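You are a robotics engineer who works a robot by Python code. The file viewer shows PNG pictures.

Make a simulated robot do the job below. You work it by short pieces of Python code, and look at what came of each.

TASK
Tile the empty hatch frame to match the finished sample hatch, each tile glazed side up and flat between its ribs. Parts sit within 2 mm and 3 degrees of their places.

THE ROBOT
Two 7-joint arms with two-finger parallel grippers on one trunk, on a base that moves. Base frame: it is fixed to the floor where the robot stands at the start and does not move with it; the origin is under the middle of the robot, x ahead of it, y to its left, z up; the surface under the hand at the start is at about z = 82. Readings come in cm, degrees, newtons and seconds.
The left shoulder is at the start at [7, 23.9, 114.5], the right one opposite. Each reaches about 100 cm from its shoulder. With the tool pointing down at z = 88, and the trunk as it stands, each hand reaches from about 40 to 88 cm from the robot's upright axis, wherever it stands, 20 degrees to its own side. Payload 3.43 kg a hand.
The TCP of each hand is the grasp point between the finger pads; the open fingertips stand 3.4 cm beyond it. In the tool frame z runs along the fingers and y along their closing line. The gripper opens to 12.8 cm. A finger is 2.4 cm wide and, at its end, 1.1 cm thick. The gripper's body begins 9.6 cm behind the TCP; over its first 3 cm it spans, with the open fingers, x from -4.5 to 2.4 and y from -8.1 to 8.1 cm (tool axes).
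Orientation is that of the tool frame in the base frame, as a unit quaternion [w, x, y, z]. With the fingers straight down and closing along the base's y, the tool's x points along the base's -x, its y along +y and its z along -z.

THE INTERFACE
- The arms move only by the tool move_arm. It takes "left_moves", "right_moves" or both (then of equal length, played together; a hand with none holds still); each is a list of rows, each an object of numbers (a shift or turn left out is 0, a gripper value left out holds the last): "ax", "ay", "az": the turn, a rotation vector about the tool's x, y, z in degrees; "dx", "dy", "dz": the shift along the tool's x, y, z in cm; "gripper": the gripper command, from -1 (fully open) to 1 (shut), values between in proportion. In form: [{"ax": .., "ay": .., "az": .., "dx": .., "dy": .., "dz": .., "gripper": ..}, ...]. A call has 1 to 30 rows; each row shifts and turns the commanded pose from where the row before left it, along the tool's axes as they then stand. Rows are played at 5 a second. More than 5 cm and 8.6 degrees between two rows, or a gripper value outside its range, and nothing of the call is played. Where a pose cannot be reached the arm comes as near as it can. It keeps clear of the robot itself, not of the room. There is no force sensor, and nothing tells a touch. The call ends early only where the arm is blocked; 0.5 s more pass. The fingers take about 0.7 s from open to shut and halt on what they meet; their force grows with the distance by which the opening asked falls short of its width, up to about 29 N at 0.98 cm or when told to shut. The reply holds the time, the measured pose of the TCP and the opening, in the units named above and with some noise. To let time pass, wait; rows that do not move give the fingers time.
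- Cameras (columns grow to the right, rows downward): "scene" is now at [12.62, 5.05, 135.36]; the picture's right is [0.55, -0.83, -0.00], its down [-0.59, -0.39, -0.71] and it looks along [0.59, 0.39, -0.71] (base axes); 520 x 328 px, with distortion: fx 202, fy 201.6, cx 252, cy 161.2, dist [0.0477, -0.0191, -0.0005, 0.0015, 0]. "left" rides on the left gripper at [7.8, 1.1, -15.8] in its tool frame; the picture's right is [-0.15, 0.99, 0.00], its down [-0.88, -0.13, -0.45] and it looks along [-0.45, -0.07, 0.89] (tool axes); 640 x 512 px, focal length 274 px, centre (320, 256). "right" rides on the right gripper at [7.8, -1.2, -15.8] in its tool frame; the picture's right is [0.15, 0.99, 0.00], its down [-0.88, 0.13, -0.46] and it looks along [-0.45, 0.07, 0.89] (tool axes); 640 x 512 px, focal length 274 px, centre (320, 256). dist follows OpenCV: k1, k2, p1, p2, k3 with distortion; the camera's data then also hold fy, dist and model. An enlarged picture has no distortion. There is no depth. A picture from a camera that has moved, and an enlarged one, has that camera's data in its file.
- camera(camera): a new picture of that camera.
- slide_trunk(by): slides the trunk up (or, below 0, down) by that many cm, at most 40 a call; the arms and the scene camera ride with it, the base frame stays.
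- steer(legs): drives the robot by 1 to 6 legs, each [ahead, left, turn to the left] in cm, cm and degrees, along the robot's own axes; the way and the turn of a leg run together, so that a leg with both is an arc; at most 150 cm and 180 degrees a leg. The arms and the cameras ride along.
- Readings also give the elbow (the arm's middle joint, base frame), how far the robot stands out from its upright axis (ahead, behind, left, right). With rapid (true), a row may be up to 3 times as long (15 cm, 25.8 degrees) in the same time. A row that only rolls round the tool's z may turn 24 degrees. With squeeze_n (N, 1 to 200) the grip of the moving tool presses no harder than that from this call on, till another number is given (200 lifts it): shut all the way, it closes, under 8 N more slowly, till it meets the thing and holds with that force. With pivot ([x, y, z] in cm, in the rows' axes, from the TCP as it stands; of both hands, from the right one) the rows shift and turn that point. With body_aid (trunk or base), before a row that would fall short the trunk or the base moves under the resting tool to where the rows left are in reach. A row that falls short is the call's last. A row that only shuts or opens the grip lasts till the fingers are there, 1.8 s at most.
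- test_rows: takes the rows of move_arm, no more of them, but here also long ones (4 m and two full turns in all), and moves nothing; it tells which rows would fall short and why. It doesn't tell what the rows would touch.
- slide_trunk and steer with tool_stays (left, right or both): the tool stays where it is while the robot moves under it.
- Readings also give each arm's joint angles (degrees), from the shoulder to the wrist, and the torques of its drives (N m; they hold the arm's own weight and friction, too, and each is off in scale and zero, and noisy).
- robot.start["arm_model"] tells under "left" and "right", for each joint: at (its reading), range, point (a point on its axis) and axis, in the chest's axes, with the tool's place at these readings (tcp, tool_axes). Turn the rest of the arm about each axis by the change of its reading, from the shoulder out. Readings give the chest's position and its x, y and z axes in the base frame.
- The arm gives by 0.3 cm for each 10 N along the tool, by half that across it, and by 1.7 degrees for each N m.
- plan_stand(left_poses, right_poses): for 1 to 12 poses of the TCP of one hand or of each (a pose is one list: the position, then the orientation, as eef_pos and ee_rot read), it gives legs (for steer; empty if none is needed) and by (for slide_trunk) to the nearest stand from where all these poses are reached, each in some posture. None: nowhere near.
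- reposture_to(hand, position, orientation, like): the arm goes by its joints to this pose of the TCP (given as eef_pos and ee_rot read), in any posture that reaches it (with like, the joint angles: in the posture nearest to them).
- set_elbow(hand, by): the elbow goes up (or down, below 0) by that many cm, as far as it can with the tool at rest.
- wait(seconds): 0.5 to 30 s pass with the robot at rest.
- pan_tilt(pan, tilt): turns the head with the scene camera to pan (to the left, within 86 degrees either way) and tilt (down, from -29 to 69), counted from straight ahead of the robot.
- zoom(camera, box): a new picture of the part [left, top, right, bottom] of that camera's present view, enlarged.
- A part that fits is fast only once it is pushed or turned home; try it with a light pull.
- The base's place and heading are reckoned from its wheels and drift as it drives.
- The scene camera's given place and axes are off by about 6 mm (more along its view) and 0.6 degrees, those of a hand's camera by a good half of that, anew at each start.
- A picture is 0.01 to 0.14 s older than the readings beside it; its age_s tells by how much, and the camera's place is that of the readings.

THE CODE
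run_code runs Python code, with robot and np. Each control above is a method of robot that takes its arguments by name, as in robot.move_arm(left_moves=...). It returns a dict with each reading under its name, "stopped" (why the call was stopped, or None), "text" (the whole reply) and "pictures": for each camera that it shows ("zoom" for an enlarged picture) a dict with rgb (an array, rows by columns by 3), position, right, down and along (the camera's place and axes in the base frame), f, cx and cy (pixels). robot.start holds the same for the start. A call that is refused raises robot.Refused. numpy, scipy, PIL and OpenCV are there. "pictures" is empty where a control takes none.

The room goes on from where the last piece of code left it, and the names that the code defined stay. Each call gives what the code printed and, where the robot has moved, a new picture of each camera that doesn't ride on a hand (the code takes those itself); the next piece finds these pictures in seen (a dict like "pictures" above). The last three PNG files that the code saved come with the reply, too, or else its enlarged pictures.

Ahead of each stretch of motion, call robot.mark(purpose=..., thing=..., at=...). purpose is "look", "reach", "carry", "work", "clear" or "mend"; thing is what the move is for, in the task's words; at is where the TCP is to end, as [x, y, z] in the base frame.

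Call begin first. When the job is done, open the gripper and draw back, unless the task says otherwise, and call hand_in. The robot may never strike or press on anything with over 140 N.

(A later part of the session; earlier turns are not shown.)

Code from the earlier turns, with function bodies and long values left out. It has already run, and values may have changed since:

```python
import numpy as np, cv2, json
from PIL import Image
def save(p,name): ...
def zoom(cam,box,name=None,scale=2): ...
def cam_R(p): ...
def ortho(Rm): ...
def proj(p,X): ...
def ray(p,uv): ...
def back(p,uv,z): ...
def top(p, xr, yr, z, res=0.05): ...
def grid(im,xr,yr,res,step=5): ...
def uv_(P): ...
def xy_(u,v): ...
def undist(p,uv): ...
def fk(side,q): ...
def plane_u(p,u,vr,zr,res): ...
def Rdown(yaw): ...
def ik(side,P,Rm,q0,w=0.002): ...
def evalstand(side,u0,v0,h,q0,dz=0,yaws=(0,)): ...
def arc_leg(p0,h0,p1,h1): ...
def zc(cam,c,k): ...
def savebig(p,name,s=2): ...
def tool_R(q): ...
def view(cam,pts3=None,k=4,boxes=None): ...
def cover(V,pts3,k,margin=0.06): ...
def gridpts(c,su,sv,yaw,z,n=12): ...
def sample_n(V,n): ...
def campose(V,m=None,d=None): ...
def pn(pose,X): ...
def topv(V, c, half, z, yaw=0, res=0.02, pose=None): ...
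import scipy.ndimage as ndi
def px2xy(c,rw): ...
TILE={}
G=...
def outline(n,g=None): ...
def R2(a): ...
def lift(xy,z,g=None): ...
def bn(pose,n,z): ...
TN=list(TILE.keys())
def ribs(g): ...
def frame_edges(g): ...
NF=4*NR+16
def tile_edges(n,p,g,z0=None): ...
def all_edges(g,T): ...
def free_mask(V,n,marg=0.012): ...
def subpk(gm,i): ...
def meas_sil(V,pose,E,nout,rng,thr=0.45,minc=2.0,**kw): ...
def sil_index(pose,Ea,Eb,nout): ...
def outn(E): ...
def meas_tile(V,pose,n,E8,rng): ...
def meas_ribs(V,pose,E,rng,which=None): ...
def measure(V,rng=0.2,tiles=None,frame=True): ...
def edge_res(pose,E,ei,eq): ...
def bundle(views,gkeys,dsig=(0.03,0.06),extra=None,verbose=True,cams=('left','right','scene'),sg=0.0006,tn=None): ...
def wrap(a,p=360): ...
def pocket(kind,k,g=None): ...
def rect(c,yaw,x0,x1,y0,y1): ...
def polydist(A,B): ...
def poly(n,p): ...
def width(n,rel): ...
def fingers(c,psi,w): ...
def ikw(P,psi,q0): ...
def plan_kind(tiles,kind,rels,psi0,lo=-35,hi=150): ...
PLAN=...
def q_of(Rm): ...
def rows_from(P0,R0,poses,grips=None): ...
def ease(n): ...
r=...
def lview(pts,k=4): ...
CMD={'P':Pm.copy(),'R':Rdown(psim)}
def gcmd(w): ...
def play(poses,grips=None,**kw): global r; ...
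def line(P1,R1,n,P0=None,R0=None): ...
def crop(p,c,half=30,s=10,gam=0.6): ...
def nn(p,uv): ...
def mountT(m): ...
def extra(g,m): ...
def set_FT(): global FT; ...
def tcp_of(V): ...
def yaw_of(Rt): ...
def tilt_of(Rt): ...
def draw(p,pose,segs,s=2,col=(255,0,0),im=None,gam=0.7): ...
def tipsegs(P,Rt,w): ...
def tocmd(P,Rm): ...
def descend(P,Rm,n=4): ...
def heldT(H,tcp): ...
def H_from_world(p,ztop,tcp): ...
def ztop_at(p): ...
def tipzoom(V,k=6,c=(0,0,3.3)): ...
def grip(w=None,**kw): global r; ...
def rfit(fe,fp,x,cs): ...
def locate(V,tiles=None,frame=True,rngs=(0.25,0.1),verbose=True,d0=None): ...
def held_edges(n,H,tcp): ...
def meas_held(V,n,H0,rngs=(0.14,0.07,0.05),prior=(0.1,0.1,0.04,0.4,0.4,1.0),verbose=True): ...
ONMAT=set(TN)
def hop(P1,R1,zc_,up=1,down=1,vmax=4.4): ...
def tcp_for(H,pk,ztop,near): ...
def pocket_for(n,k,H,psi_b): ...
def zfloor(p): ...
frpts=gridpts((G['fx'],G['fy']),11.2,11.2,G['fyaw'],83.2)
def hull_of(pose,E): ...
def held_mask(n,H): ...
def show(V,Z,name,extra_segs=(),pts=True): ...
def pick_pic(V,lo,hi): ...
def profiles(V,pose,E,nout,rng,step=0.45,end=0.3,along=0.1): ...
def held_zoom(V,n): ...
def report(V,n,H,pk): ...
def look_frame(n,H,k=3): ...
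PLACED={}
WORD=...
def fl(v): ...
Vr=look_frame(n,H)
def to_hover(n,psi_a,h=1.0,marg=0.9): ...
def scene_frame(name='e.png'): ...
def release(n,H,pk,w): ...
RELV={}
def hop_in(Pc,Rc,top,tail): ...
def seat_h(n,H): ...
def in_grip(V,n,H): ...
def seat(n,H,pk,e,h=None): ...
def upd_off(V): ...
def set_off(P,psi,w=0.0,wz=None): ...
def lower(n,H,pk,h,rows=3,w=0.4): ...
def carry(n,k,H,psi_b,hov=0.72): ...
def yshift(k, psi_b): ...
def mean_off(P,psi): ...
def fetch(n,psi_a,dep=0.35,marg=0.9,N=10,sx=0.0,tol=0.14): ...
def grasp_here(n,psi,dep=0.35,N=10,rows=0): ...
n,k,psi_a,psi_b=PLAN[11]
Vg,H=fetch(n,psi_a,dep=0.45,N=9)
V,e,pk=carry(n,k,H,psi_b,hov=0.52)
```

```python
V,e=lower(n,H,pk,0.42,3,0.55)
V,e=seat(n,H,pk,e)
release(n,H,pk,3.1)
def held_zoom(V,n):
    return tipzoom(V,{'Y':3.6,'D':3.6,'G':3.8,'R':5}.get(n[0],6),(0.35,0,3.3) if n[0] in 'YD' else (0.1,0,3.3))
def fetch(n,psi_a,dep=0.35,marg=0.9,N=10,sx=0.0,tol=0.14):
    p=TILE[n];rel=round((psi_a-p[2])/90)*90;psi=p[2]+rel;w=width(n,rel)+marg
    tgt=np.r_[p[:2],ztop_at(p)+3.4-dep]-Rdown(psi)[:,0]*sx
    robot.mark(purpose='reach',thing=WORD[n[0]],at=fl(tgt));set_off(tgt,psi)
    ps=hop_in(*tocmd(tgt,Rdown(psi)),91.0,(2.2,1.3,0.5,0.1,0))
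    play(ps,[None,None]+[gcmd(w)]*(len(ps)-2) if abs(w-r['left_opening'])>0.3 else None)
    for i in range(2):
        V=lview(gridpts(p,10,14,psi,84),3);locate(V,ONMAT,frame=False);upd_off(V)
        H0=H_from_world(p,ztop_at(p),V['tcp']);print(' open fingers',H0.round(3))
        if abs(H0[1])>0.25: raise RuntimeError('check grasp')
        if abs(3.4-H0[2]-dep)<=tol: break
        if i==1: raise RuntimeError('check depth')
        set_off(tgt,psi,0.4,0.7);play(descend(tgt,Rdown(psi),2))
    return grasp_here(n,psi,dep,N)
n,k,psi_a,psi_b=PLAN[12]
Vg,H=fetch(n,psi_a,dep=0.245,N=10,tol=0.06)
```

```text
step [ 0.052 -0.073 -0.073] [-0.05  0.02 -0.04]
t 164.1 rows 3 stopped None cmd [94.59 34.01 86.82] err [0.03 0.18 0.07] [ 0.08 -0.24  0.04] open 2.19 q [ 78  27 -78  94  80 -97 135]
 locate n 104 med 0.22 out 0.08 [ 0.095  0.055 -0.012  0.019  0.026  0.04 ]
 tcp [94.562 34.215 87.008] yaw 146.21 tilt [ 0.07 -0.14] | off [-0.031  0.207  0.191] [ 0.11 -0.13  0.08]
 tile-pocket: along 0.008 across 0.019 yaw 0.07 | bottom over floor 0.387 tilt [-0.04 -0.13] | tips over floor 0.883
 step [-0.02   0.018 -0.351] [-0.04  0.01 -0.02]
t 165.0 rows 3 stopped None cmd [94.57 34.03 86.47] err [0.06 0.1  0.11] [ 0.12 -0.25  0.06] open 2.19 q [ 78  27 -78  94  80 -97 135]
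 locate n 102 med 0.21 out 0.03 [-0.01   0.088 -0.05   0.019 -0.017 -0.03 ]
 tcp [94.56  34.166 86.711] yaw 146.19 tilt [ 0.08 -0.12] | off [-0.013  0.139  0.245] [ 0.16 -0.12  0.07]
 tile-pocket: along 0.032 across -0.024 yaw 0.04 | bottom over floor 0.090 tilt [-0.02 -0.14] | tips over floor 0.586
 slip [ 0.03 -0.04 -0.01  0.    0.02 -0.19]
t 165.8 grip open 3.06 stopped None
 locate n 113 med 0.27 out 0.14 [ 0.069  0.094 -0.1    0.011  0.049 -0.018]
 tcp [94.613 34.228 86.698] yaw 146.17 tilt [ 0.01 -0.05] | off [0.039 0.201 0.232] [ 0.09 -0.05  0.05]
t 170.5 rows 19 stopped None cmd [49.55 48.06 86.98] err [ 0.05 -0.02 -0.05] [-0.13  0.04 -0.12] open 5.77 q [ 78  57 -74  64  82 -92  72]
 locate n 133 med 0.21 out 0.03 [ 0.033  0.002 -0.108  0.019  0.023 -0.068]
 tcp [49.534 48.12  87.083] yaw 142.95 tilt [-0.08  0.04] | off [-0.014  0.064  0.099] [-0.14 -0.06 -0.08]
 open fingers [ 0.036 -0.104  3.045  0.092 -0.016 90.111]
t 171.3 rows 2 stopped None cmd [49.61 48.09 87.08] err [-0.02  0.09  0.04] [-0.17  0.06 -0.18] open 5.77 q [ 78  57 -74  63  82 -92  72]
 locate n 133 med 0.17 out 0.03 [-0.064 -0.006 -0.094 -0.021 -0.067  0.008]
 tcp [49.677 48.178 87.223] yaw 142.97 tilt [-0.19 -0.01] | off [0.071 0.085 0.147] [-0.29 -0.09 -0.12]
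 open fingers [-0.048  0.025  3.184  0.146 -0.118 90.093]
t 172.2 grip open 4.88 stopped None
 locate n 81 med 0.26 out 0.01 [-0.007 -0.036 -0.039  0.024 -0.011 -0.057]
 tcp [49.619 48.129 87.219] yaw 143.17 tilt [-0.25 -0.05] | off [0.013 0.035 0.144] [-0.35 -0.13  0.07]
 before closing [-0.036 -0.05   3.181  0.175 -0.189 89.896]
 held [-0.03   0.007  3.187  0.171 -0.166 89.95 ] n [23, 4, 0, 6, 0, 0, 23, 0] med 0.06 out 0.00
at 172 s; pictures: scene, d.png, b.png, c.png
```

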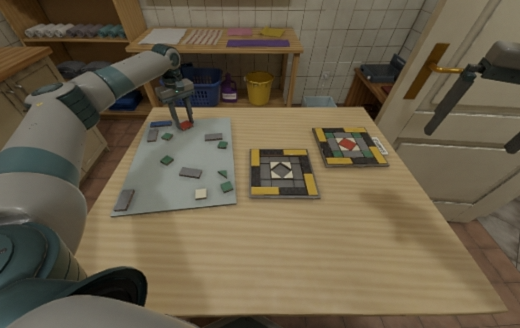

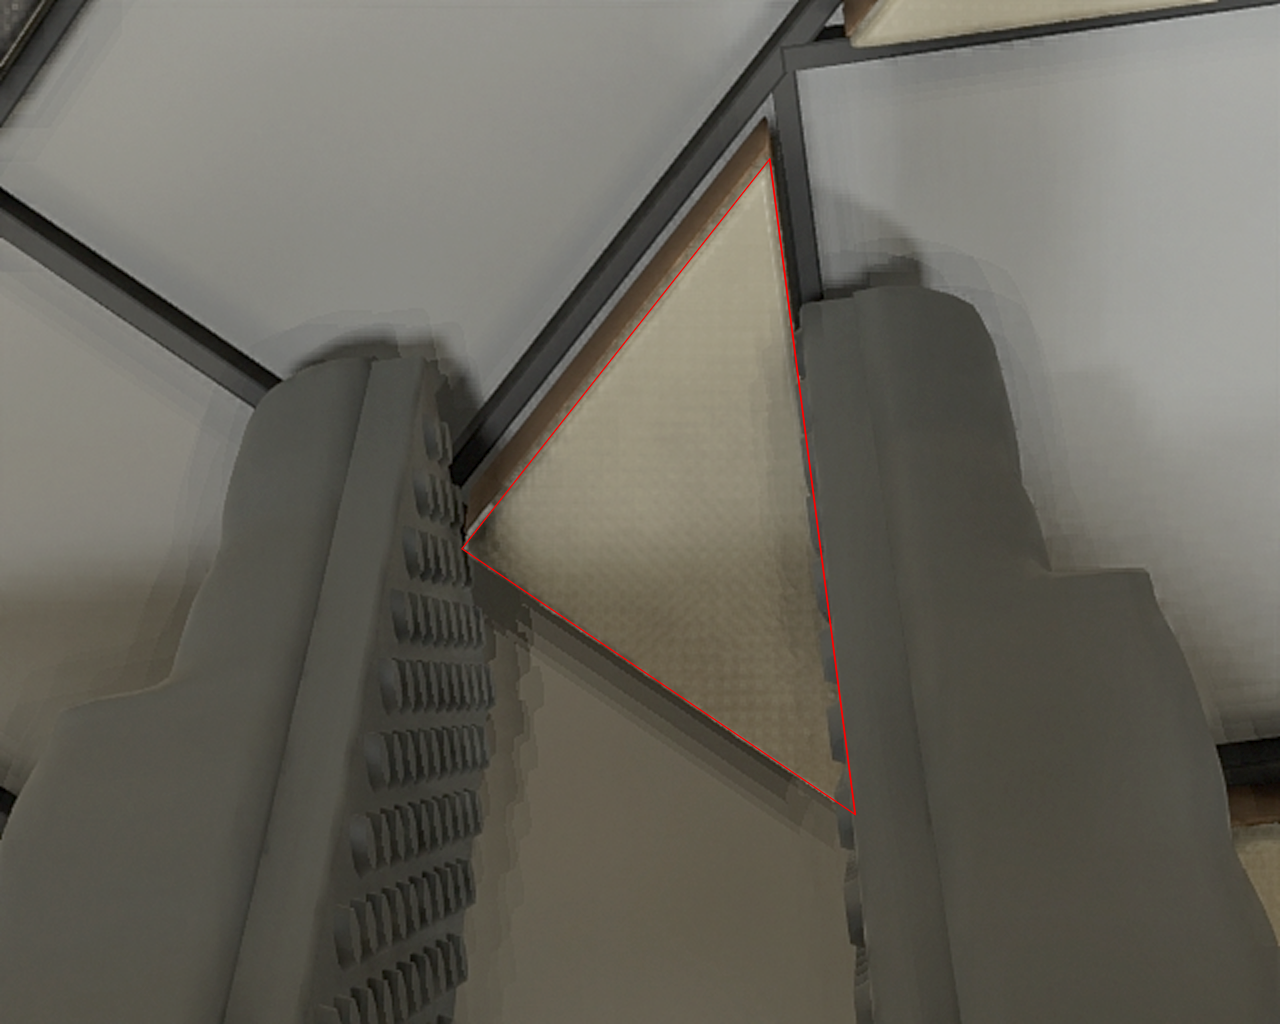

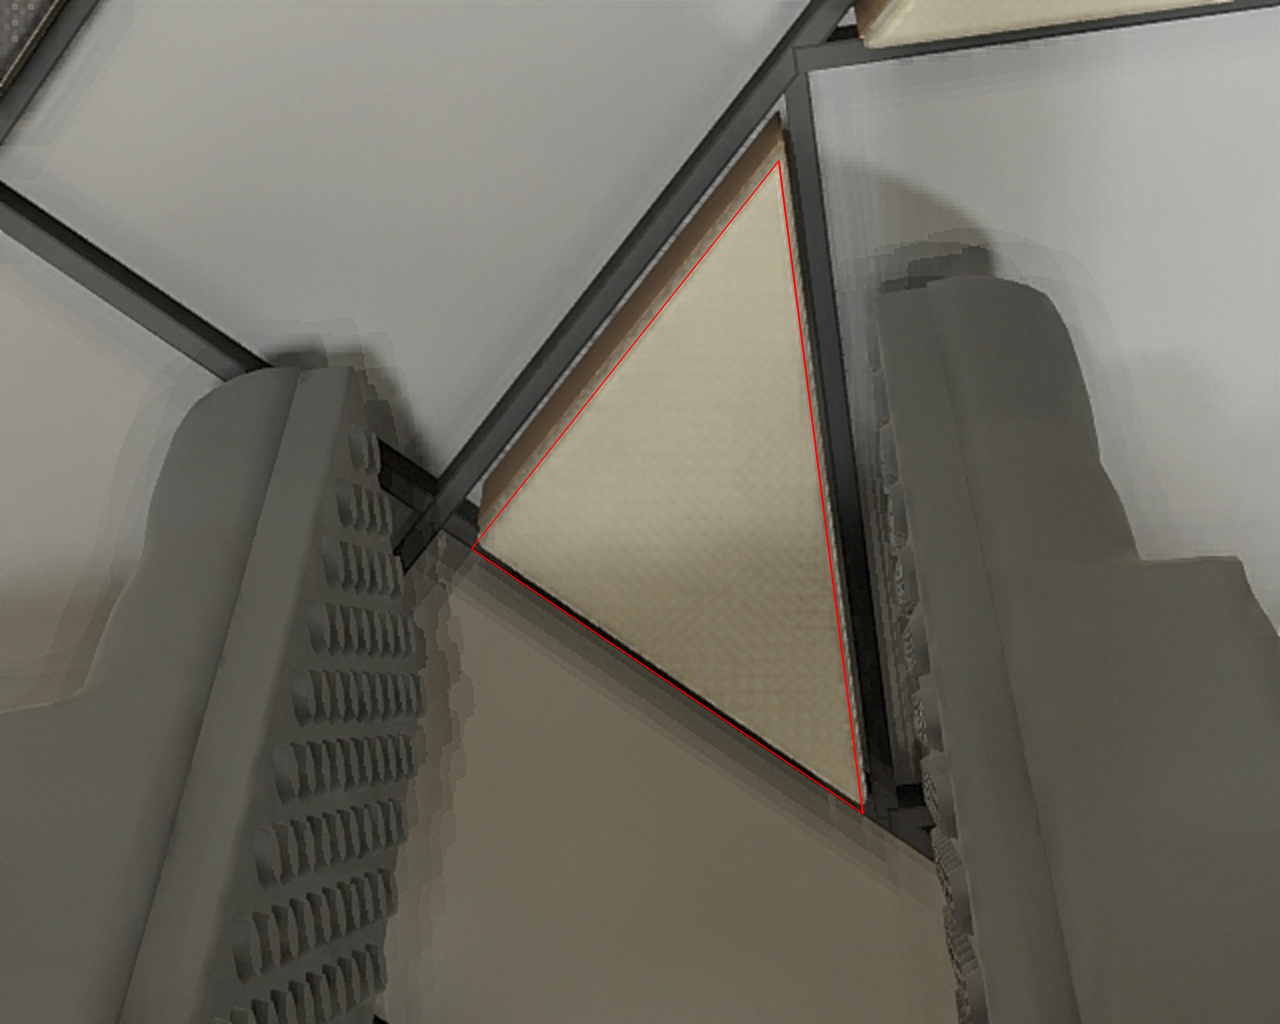

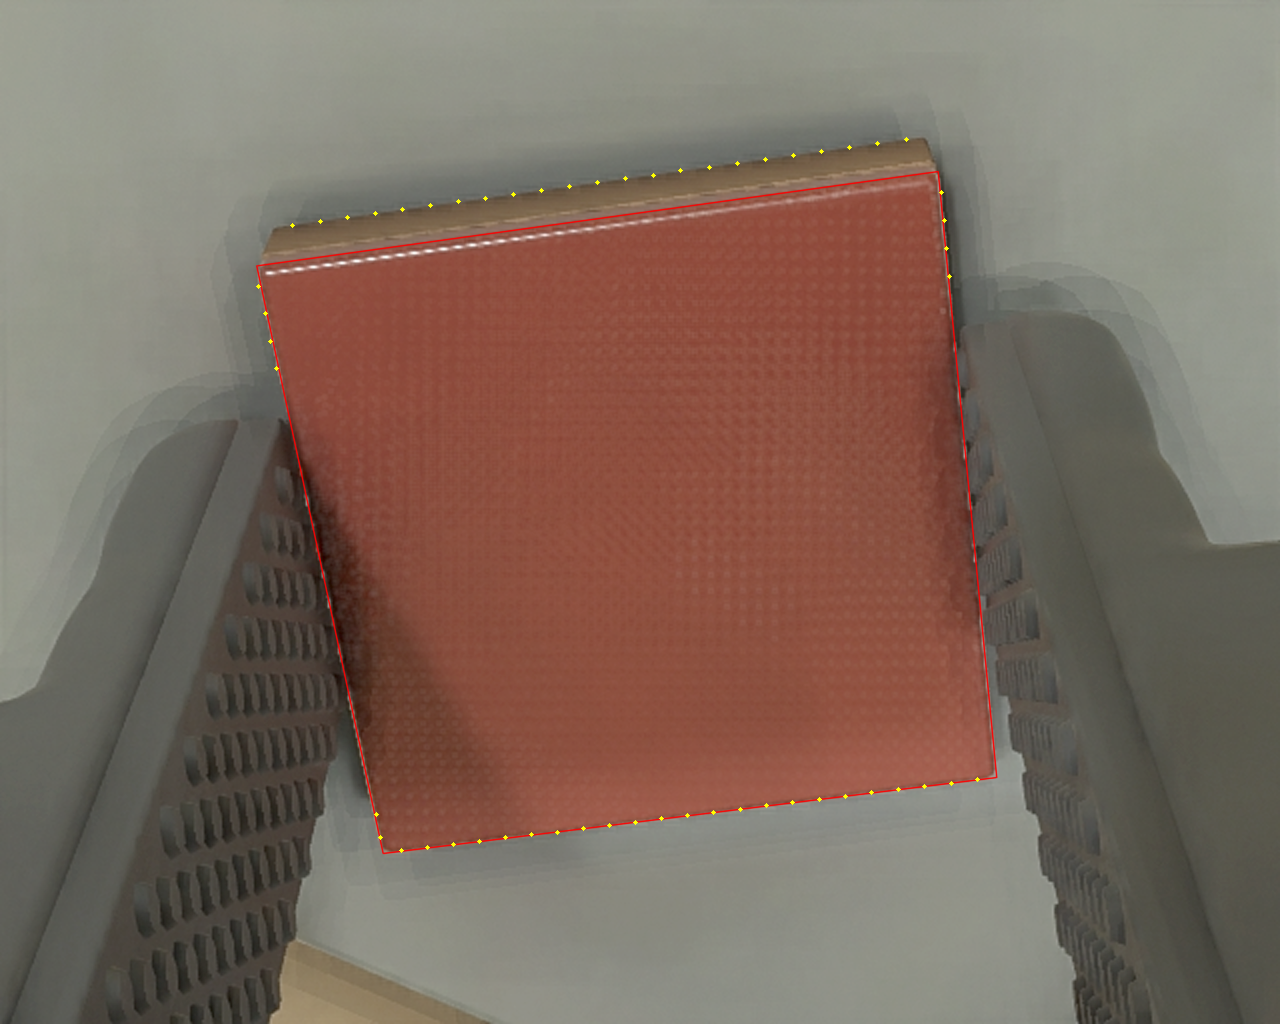

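```python
def all_edges(g,T): return np.concatenate([frame_edges(g)]+[tile_edges(m,PLACED[m],g,g['fz']) if m in PLACED else tile_edges(m,T[m],g) for m in TN])
def meas_top(V,pose,E,no,rng,minc=2.0):
    n0,nr,off,pr,ok,dep=profiles(V,pose,E,no,rng,step=0.5,end=0.3,along=0.12);out=[]
    gm=np.linalg.norm(ndi.gaussian_filter1d(pr,1.4,axis=1,order=1),axis=2)
    for j in np.where(ok)[0]:
        i=3+int(np.argmax(gm[j][3:-3]))
        if gm[j][i]>minc and 3<i<len(off)-4: out.append(n0[j]+nr*np.interp(subpk(gm[j],i),np.arange(len(off)),off))
    return out
def meas_laid(V,pose,m,E8,rng):
    o=[]
    for i in range(3 if m[0]=='T' else 4):
        no=outn(E8[i]);d=pose[0]-E8[i].mean(0)
        if no@d/abs(d[2])<-0.02: o+=[(i,q) for q in meas_top(V,pose,E8[i],no,rng)]
    return o
_measure=measure
def measure(V,rng=0.2,tiles=None,frame=True):
    _measure(V,rng,tiles,frame)
    laid=V.get('laid',[])
    if laid and rng<=0.12:
        pose=campose(V);E=all_edges(G,TILE);keep=V.get('masks',[]);V['masks']=V.get('hmask',[]);o=[]
        for m in laid:
            b=NF+8*TN.index(m);o+=[(b+j,q) for j,q in meas_laid(V,pose,m,E[b:b+8],0.1)]
        V['masks']=keep
        if o: V['ei']=np.r_[V['ei'],[a for a,_ in o]].astype(int);V['eq']=np.r_[V['eq'],[b for _,b in o]]
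POCKET={m:q.copy() for m,q in PLACED.items()}
def fit_laid(views,names=None,verbose=True):
    """pose of each laid tile from the edges in these views (cameras held)"""
    for m in (names or list(PLACED)):
        for it in range(2):
            E8=tile_edges(m,PLACED[m],G,G['fz']);ob=[]
            for V in views:
                if m not in V['laid']: continue
                V['masks']=V.get('hmask',[]);o=meas_laid(V,campose(V),m,E8,0.12 if it==0 else 0.08)
                if o: ob.append((campose(V),np.array([a for a,_ in o]),np.array([b for _,b in o])))
            if not ob: break
            fe=lambda p:np.concatenate([edge_res(ps,tile_edges(m,p,G,G['fz']),a,b) for ps,a,b in ob])/0.0006
            PLACED[m]=rfit(fe,lambda p:(p-POCKET[m])/[0.06,0.06,0.6],PLACED[m],(5,2,1,1))
        if ob and verbose:
            a=fe(PLACED[m])*0.6;e=R2(-POCKET[m][2])@(PLACED[m][:2]-POCKET[m][:2])
            print(m,'off',e.round(3),'yaw %.2f'%(PLACED[m][2]-POCKET[m][2]),'n',np.bincount(np.concatenate([x[1] for x in ob]),minlength=4),'med %.2f'%np.median(abs(a)))
order=[a[0] for a in PLAN]
RELV['D3']=Vr
for m,W in RELV.items(): W['laid']=order[:order.index(m)+1]
fit_laid(list(RELV.values()))
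```

```text
D3 off [-0.06   0.019] yaw 0.36 n [91 19 32 34] med 0.32
D2 off [ 0.012 -0.005] yaw -0.13 n [30 13 70 25] med 0.77
D1 off [ 0.017 -0.026] yaw -0.28 n [90 21 64 40] med 0.75
D4 off [-0.012 -0.034] yaw 0.34 n [ 0 10 68 20] med 0.37
Y1 off [ 0.007 -0.016] yaw 0.14 n [ 0 13 67 15] med 0.39
Y2 off [-0.088 -0.018] yaw -0.14 n [44  7 48 20] med 0.40
Y4 off [-0.03  -0.015] yaw -0.15 n [ 0 13 59 20] med 0.43
Y3 off [ 0.012 -0.002] yaw 0.17 n [26  0 16 15] med 0.45
T3 off [-0.036 -0.035] yaw -0.08 n [16  6 12  0] med 0.45
T1 off [ 0.026 -0.018] yaw -0.70 n [ 8 12  2  0] med 0.45
T2 off [-0.065 -0.058] yaw -0.32 n [8 0 6 0] med 0.43
T4 off [ 0.027 -0.027] yaw -0.02 n [0 0 6 0] med 0.08
at 172 s; pictures: none, as the robot has not moved
```

```python
def look_frame(n,H,k=3):
    V=lview(frpts,k);V['hmask']=[held_mask(n,H)];V['laid']=list(PLACED)
    V['masks']=V['hmask']+[hull_of(campose(V),tile_edges(m,q,G,G['fz'])) for m,q in PLACED.items()]
    locate(V,[],rngs=(0.25,0.1));upd_off(V);V['masks']=[];V['Z']=held_zoom(V,n);return V
def release(n,H,pk,w):
    robot.mark(purpose='clear',thing=WORD[n[0]],at=fl(CMD['P']))
    grip(w)
    Vr=look_frame(n,H);Vr['hE']=tile_edges(n,pk,G,G['fz']);show(Vr,Vr['Z'],'b.png',[],False)
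    PLACED[n]=pk.copy();POCKET[n]=pk.copy();RELV[n]=Vr;Vr['laid']=Vr['laid']+[n];Vr['hmask']=[]
    fit_laid([Vr],[n])
V,e,pk=carry(n,k,H,psi_b,hov=0.55);print(in_grip(V,n,H).round(3));show(V,V['Z'],'d.png')
```

```text
t 177.1 rows 19 stopped None cmd [92.47 30.82 87.17] err [ 0.1   0.1  -0.02] [-0.05 -0.19 -0.14] open 4.88 q [ 78  30 -78 102  81 -98 139]
 locate n 252 med 0.45 out 0.24 [0.008 0.075 0.085 0.048 0.059 0.065]
 tcp [92.495 31.013 87.416] yaw 146.03 tilt [-0.24 -0.19] | off [0.024 0.198 0.25 ] [-0.01 -0.23 -0.14]
 tile-pocket: along -0.064 across 0.013 yaw -0.16 | bottom over floor 0.580 tilt [-0.15  0.01] | tips over floor 1.292
[ 0.021  0.001 -0.053  0.034 -0.124 -0.032]
at 177 s; pictures: scene, d.png
```

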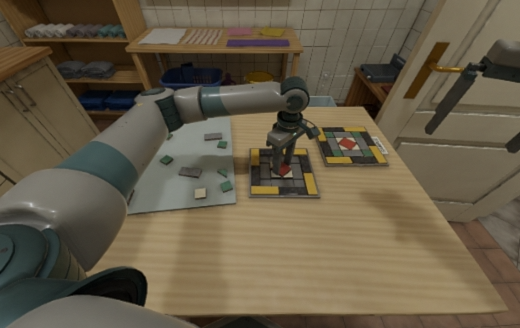

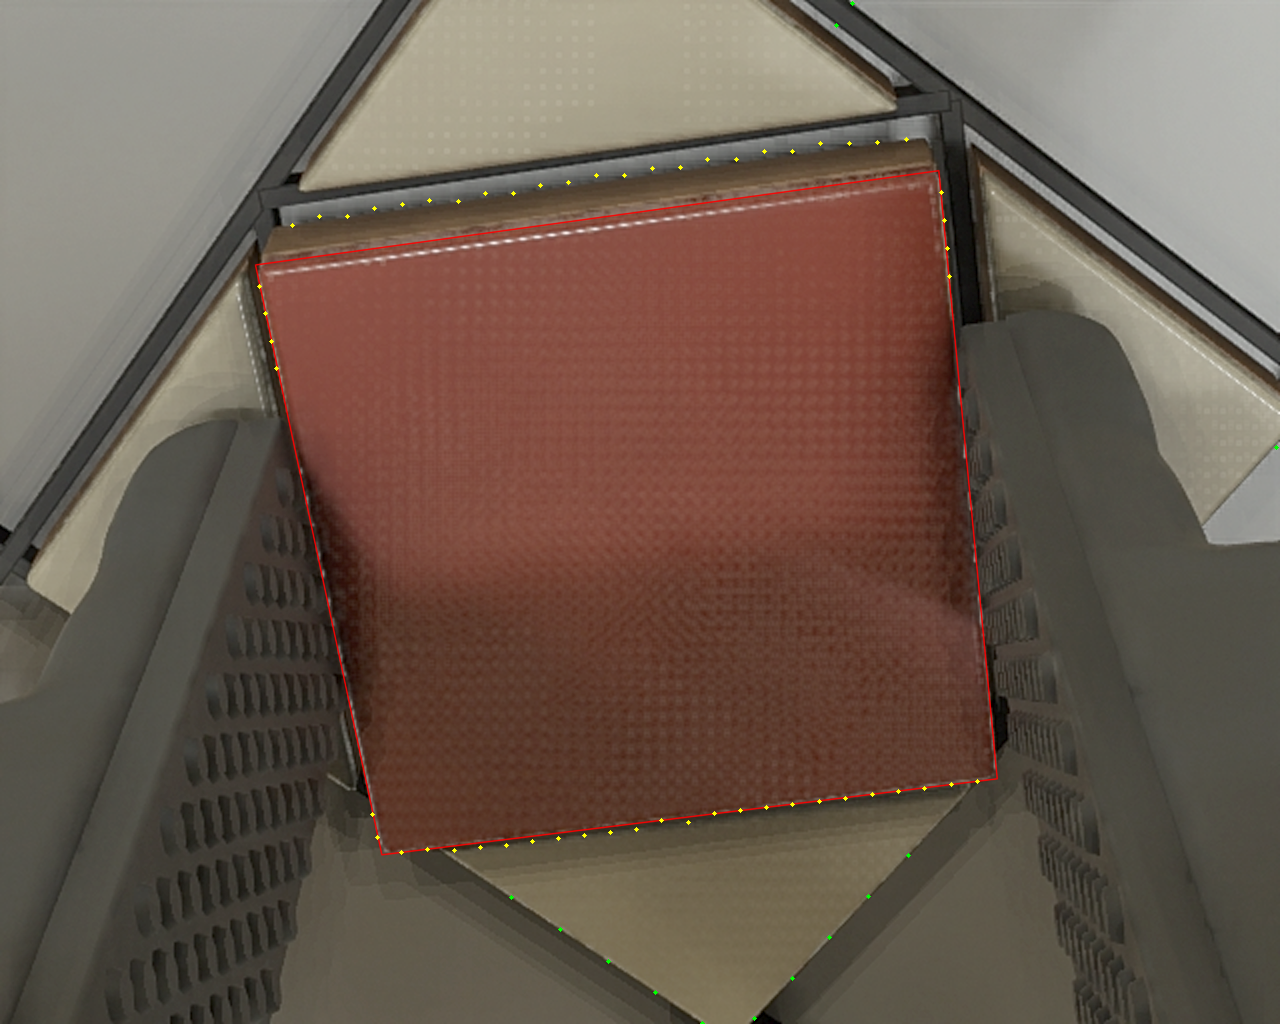

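```python
def ribs_only(V,n,H,pk):
    W=dict(V);W['laid']=[];W['masks']=[held_mask(n,H)]+[hull_of(campose(V),tile_edges(m,q,G,G['fz'])) for m,q in PLACED.items()]
    locate(W,[],rngs=(0.1,),d0=V['d']);W['tcp']=tcp_of(W);return report(W,n,H,pk)
ribs_only(V,n,H,pk)
h=3.4-H[2]+0.025
V,e=lower(n,H,pk,h,3,0.45);ribs_only(V,n,H,pk)
```

```text
locate n 132 med 0.25 out 0.00 [0.021 0.077 0.073 0.048 0.026 0.049]
 tile-pocket: along -0.062 across 0.016 yaw -0.16 | bottom over floor 0.592 tilt [-0.17 -0.02] | tips over floor 1.304
 step [-0.021 -0.026 -0.333] [0.   0.06 0.07]
t 177.8 rows 3 stopped None cmd [92.45 30.79 86.83] err [0.02 0.23 0.12] [-0.06 -0.25  0.3 ] open 4.88 q [ 78  30 -78 102  81 -98 139]
 locate n 241 med 0.42 out 0.32 [-0.015  0.111 -0.074  0.037  0.004  0.056]
 tcp [92.452 30.987 87.095] yaw 146.56 tilt [-0.36 -0.09] | off [0.001 0.198 0.262] [-0.13 -0.18  0.32]
 tile-pocket: along -0.007 across -0.011 yaw 0.37 | bottom over floor 0.259 tilt [-0.04  0.12] | tips over floor 0.972
 locate n 129 med 0.20 out 0.06 [ 0.002  0.112 -0.081  0.029 -0.033  0.024]
 tile-pocket: along -0.005 across -0.011 yaw 0.38 | bottom over floor 0.267 tilt [-0.07  0.08] | tips over floor 0.980
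at 178 s; pictures: scene, d.png
```

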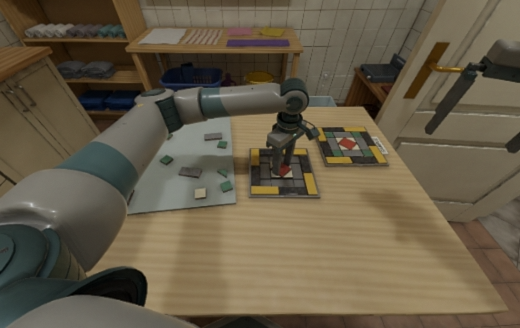

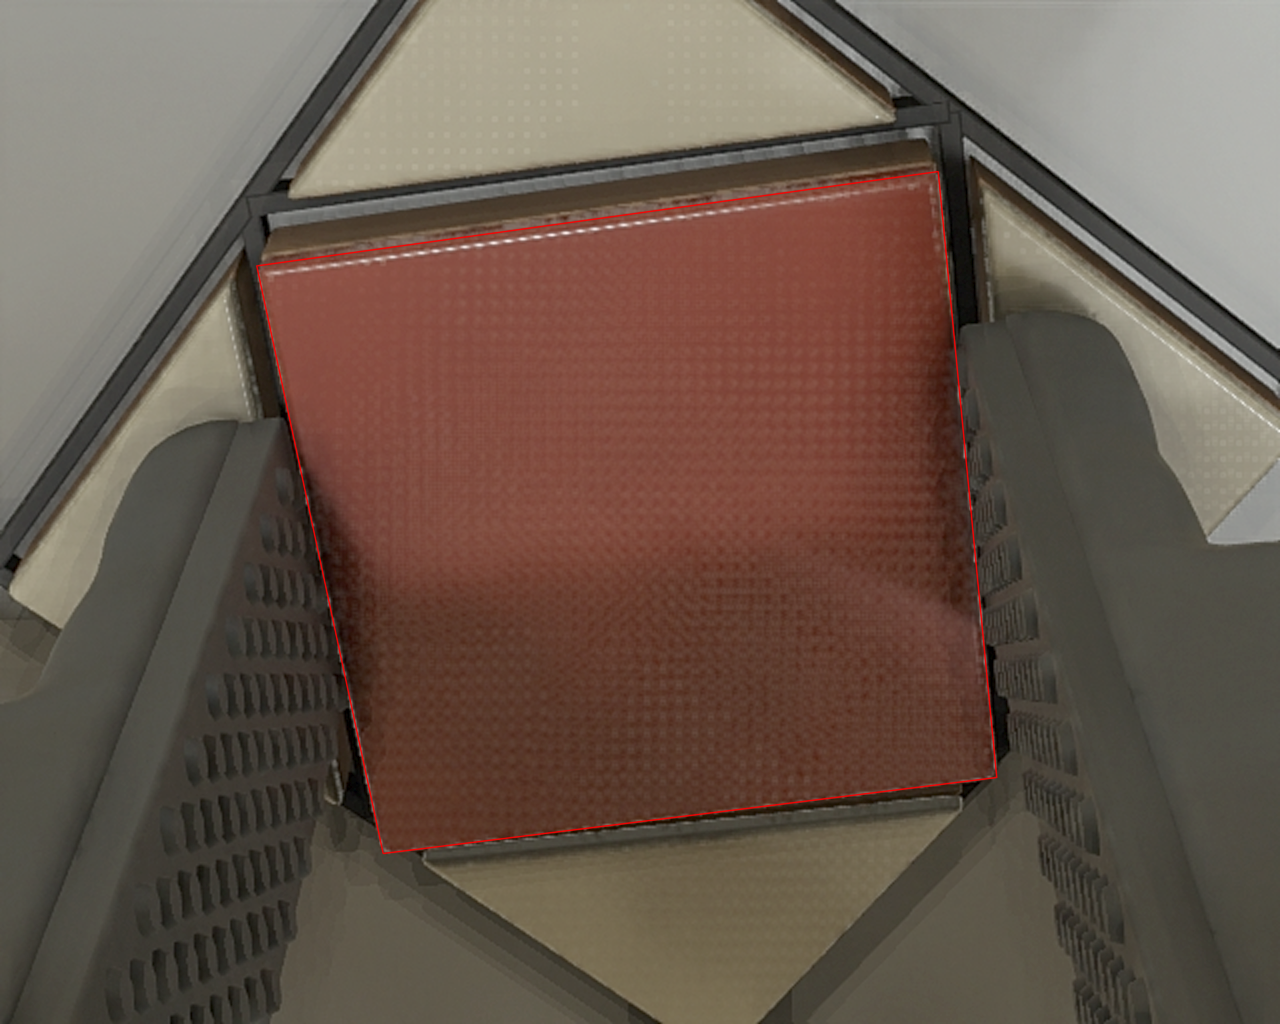

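```python
release(n,H,pk,5.45)
Zs_=scene_frame()
```

```text
t 178.4 grip open 5.45 stopped None
 locate n 239 med 0.42 out 0.29 [-0.007  0.106 -0.073  0.024 -0.014  0.054]
 tcp [92.418 30.945 87.096] yaw 146.55 tilt [-0.34 -0.08] | off [-0.032  0.156  0.263] [-0.11 -0.17  0.31]
R1 off [ 0.018 -0.046] yaw 0.21 n [9 9 0 9] med 0.62
at 178 s; pictures: scene, b.png, e.png
```

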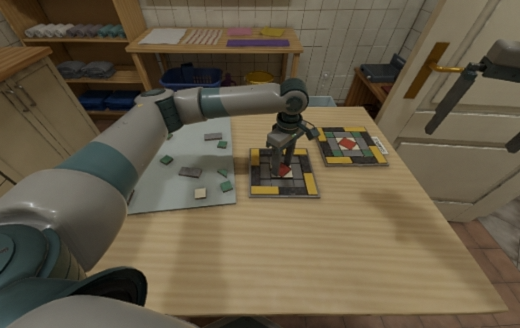

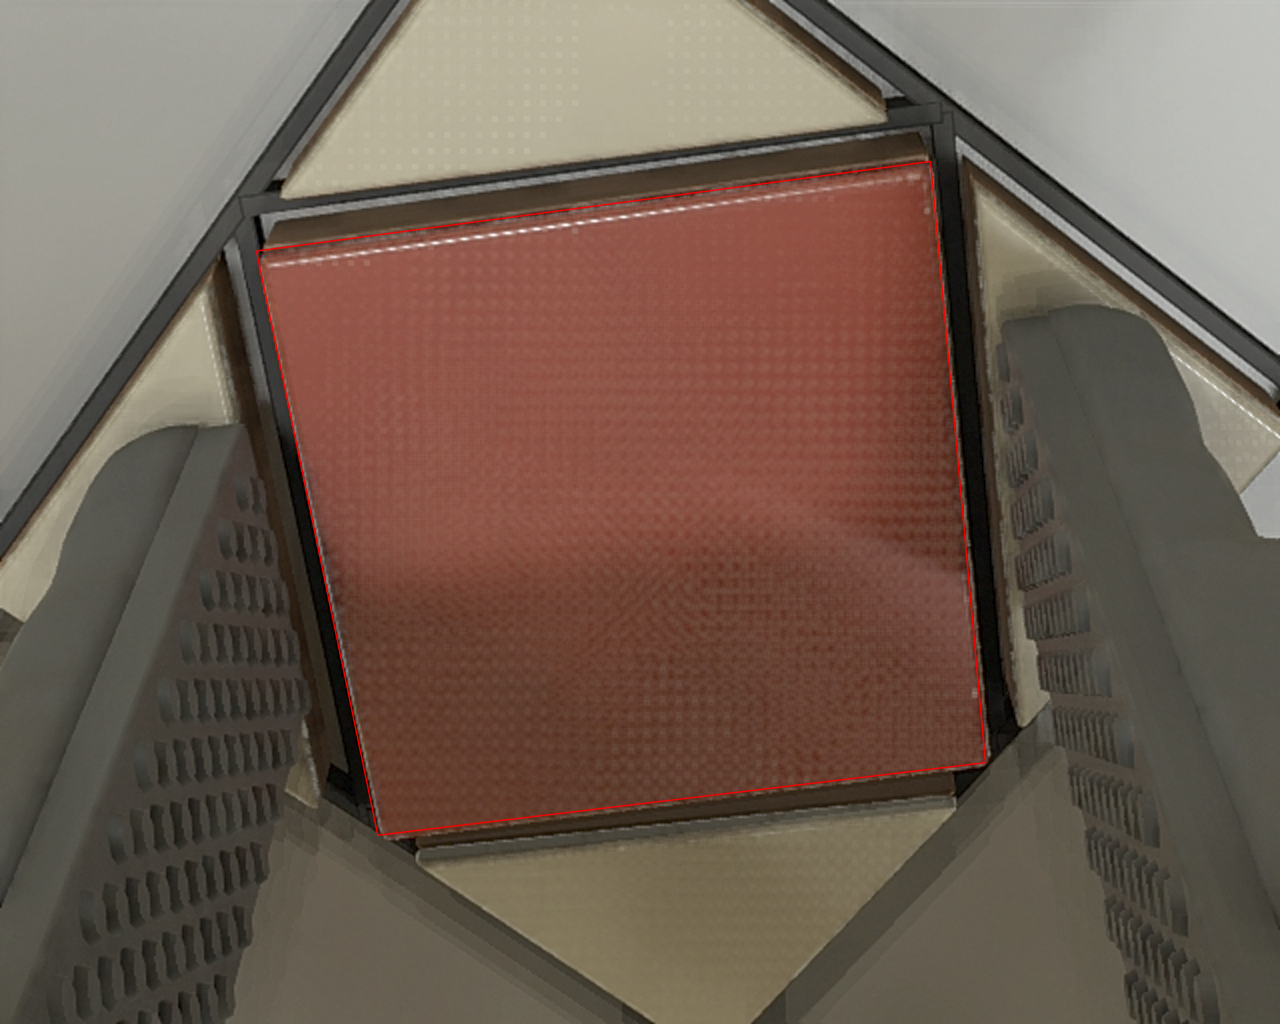

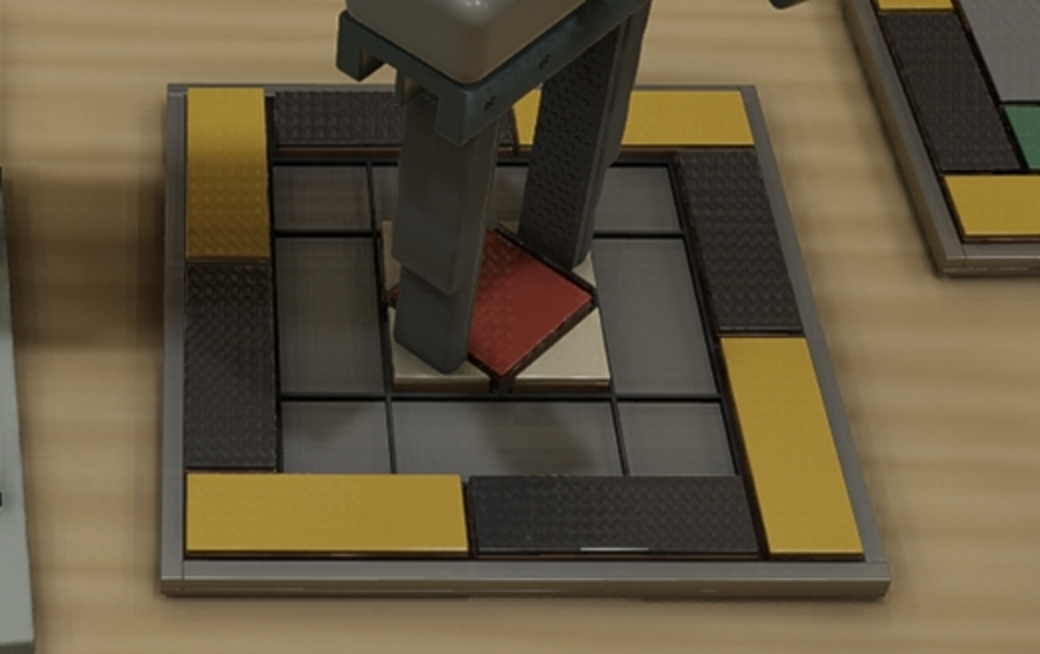

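```python
n,k,psi_a,psi_b=PLAN[13]
Vg,H=fetch(n,psi_a,dep=0.42,N=10)
V,e,pk=carry(n,k,H,psi_b,hov=0.52);print(in_grip(V,n,H).round(3))
```

```text
t 182.4 rows 15 stopped None cmd [63.78 43.1  86.84] err [-0.03  0.07  0.02] [-0.54  0.1  -0.02] open 7.99 q [ 78  54 -76  85  82 -93  62]
 locate n 96 med 0.38 out 0.17 [-0.025  0.018  0.048  0.034  0.012 -0.004]
 tcp [63.799 43.237 86.951] yaw 109.45 tilt [-0.31  0.28] | off [0.02  0.133 0.11 ] [-0.48  0.11  0.05]
 open fingers [ 0.027 -0.031  2.913  0.366 -0.204 90.012]
t 183.5 grip open 7.03 stopped None
 locate n 48 med 0.53 out 0.23 [-0.002  0.062 -0.008  0.023 -0.043  0.01 ]
 tcp [63.758 43.254 86.983] yaw 109.41 tilt [-0.15  0.29] | off [-0.021  0.15   0.142] [-0.32  0.12  0.01]
 before closing [ 0.064 -0.062  2.945  0.319 -0.045 90.053]
 held [ 0.054  0.005  2.93   0.321 -0.054 90.014] n [13, 0, 0, 0, 0, 0, 34, 0] med 0.14 out 0.30
t 187.9 rows 16 stopped None cmd [93.51 25.47 86.86] err [-0.06  0.09  0.07] [-0.28 -0.01  0.09] open 7.03 q [ 78  30 -80 110  82 -98 104]
 locate n 184 med 0.50 out 0.18 [ 0.027 -0.062 -0.16  -0.057  0.01   0.043]
 tcp [93.469 25.646 87.154] yaw 101.25 tilt [-0.25  0.35] | off [-0.045  0.172  0.292] [-0.24 -0.04  0.21]
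 tile-pocket: along 0.038 across -0.003 yaw 0.12 | bottom over floor 0.577 tilt [0.04 0.13] | tips over floor 1.032
[ 0.007  0.    -0.036 -0.037 -0.082 -0.081]
at 188 s; pictures: scene, c.png, d.png
```

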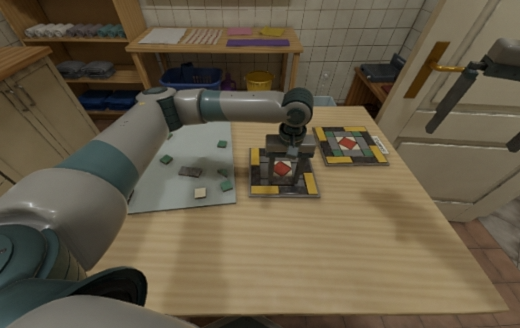

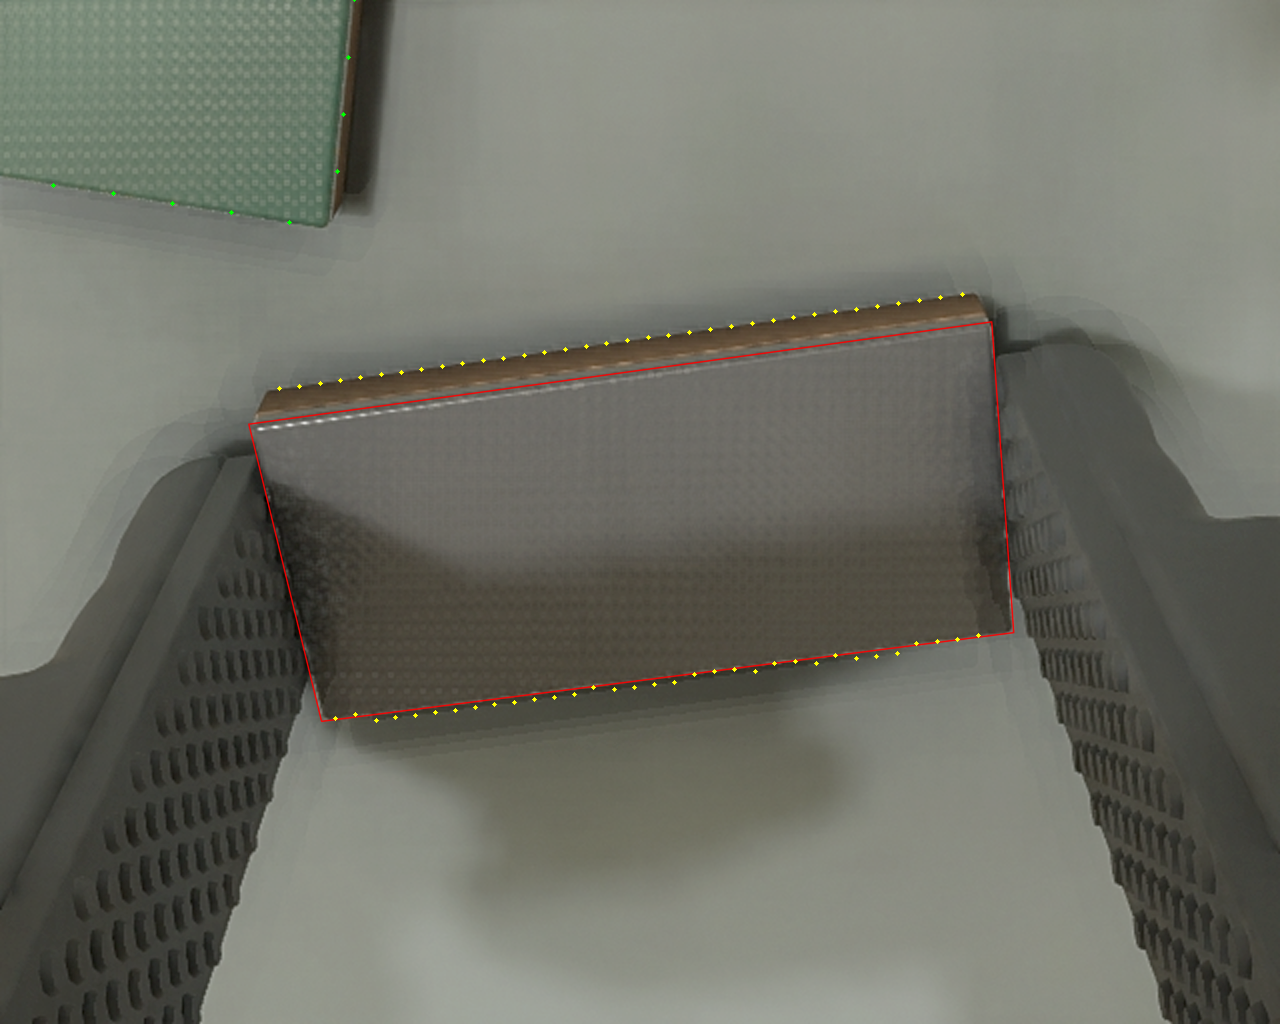

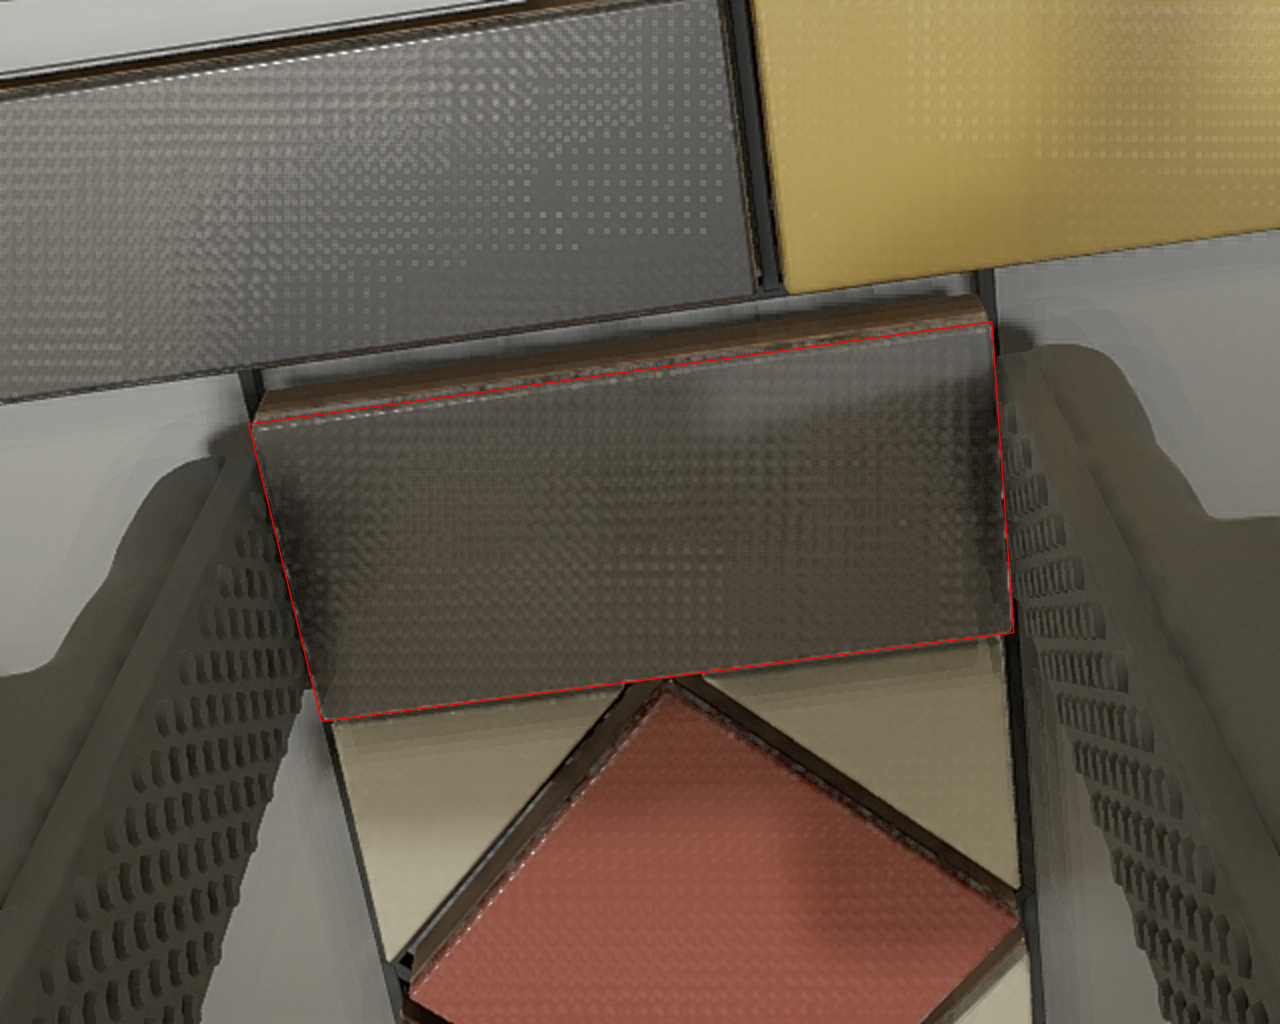

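```python
V,e=seat(n,H,pk,e)
release(n,H,pk,7.95)
n,k,psi_a,psi_b=PLAN[14]
Vg,H=fetch(n,psi_a,dep=0.42,N=10)
V,e,pk=carry(n,k,H,psi_b,hov=0.52);print(in_grip(V,n,H).round(3))
```

```text
step [ 0.019 -0.001 -0.51 ] [ 0.05 -0.02 -0.05]
t 188.9 rows 3 stopped None cmd [93.53 25.47 86.35] err [0.06 0.1  0.08] [-0.17  0.02  0.13] open 7.03 q [ 78  30 -80 110  81 -97 103]
 locate n 126 med 0.55 out 0.28 [ 0.061 -0.038 -0.06   0.01   0.009  0.021]
 tcp [93.559 25.481 86.65 ] yaw 101.20 tilt [-0.21  0.27] | off [0.026 0.008 0.297] [-0.26 -0.1   0.21]
 tile-pocket: along -0.024 across 0.175 yaw 0.07 | bottom over floor 0.072 tilt [-0.03  0.1 ] | tips over floor 0.527
 slip [ 0.04  0.   -0.08  0.   -0.18 -0.04]
Traceback (most recent call last):
  File "code57", line 2, in <module>
    V,e=seat(n,H,pk,e)
        ~~~~^^^^^^^^^^
  File "code41", line 19, in seat
    if abs(e[3]-h)>0.08 or max(abs(e[:2]))>0.105: raise RuntimeError('check seat')
                                                  ^^^^^^^^^^^^^^^^^^^^^^^^^^^^^^^^
RuntimeError: check seat
at 189 s; pictures: scene, d.png
```

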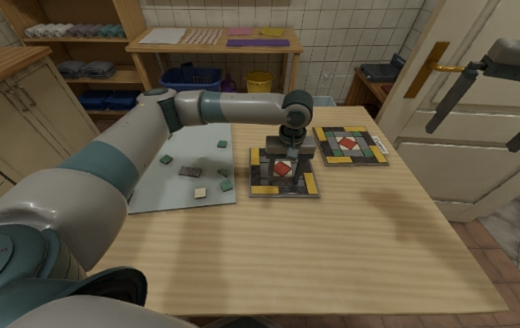

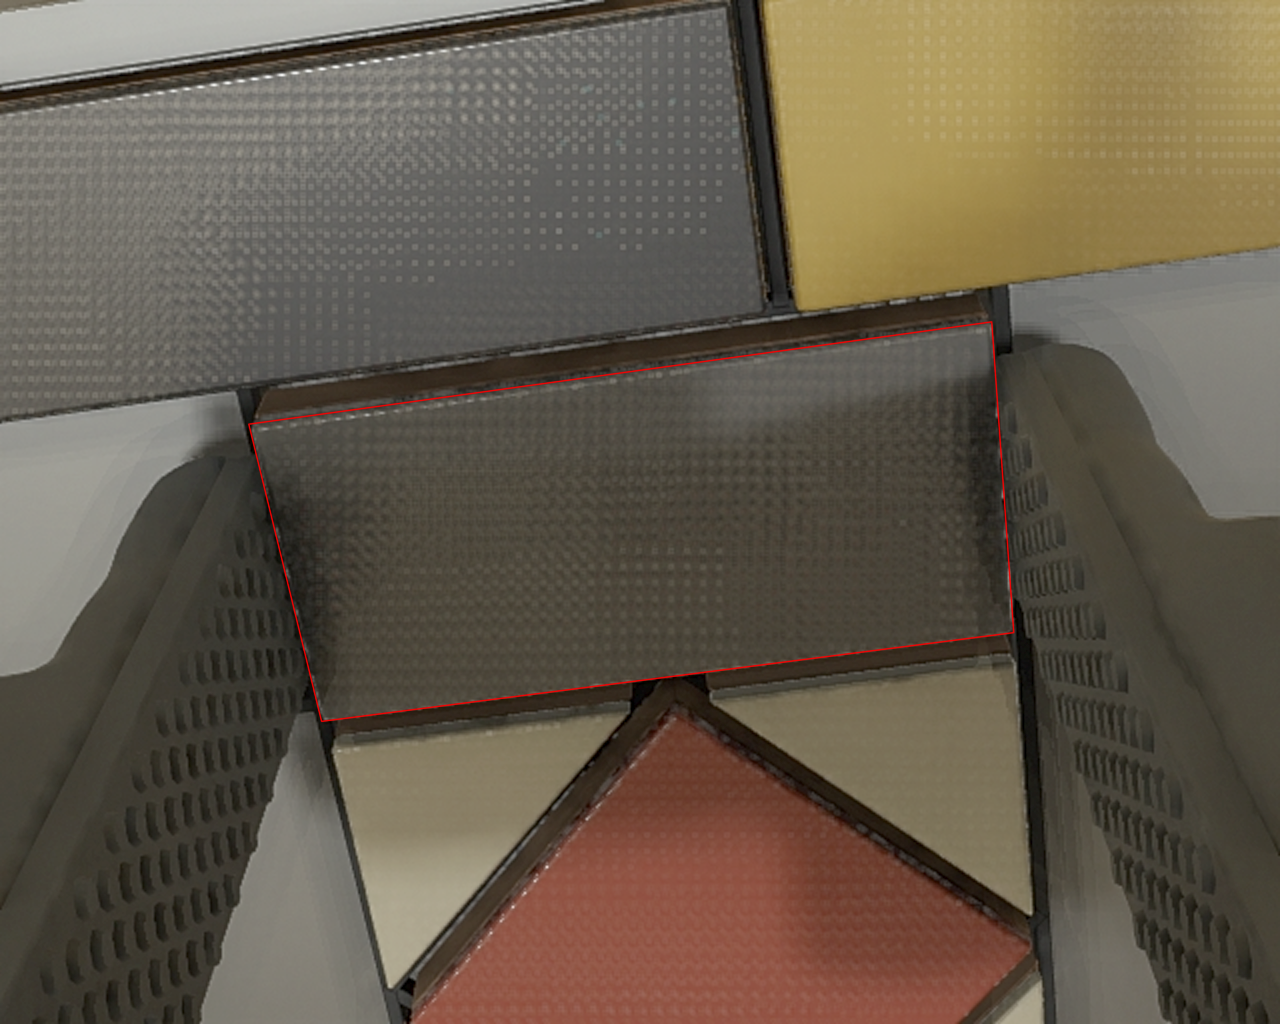

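```python
def overlay_all(V,name,half=12,res=0.022,z=None):
    z=G['fz']+G['th'] if z is None else z
    im=topv(V,(G['fx'],G['fy']),half,z,G['fyaw'],res);im=np.clip((im/255.)**0.7*255,0,255).astype(np.uint8)
    def px(P):
        l=R2(-G['fyaw'])@(np.asarray(P)[:2]-[G['fx'],G['fy']]);return (int(round((half-l[1])/res*16)),int(round((half-l[0])/res*16)))
    for m,q in PLACED.items():
        o=poly(m,q)
        for i in range(len(o)): cv2.line(im,px(o[i]),px(o[(i+1)%len(o)]),(255,0,0),1,cv2.LINE_AA,4)
    for q in V['eq']: cv2.circle(im,px(bn(campose(V),q,z)),32,(0,255,0),-1,cv2.LINE_AA,4)
    Image.fromarray(im).save(name)
Vx=lview(frpts,3);Vx['hmask']=[held_mask(n,H)];Vx['laid']=list(PLACED)
Vx['masks']=Vx['hmask']+[hull_of(campose(Vx),tile_edges(m,q,G,G['fz'])) for m,q in PLACED.items()]
for d0 in (np.zeros(6),np.array([0,-0.1,-0.1,0,0,0.]),np.array([0,0.1,-0.05,0,0,0.])):
    locate(Vx,[],rngs=(0.12,0.1,0.1),d0=d0);Vx['tcp']=tcp_of(Vx);report(Vx,n,H,pk)
overlay_all(Vx,'o.png');save(Vx['base'],'L.png')
```

```text
locate n 124 med 0.53 out 0.27 [ 0.061 -0.039 -0.06   0.01   0.009  0.022]
 tile-pocket: along -0.024 across 0.175 yaw 0.07 | bottom over floor 0.072 tilt [-0.03  0.1 ] | tips over floor 0.527
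 locate n 124 med 0.49 out 0.27 [ 0.061 -0.039 -0.061  0.008  0.01   0.017]
 tile-pocket: along -0.023 across 0.175 yaw 0.07 | bottom over floor 0.073 tilt [-0.03  0.1 ] | tips over floor 0.528
 locate n 170 med 0.49 out 0.17 [ 0.071  0.077  0.001 -0.07   0.051  0.006]
 tile-pocket: along -0.022 across 0.015 yaw 0.10 | bottom over floor 0.081 tilt [0.   0.02] | tips over floor 0.537
at 189 s; pictures: o.png, L.png
```

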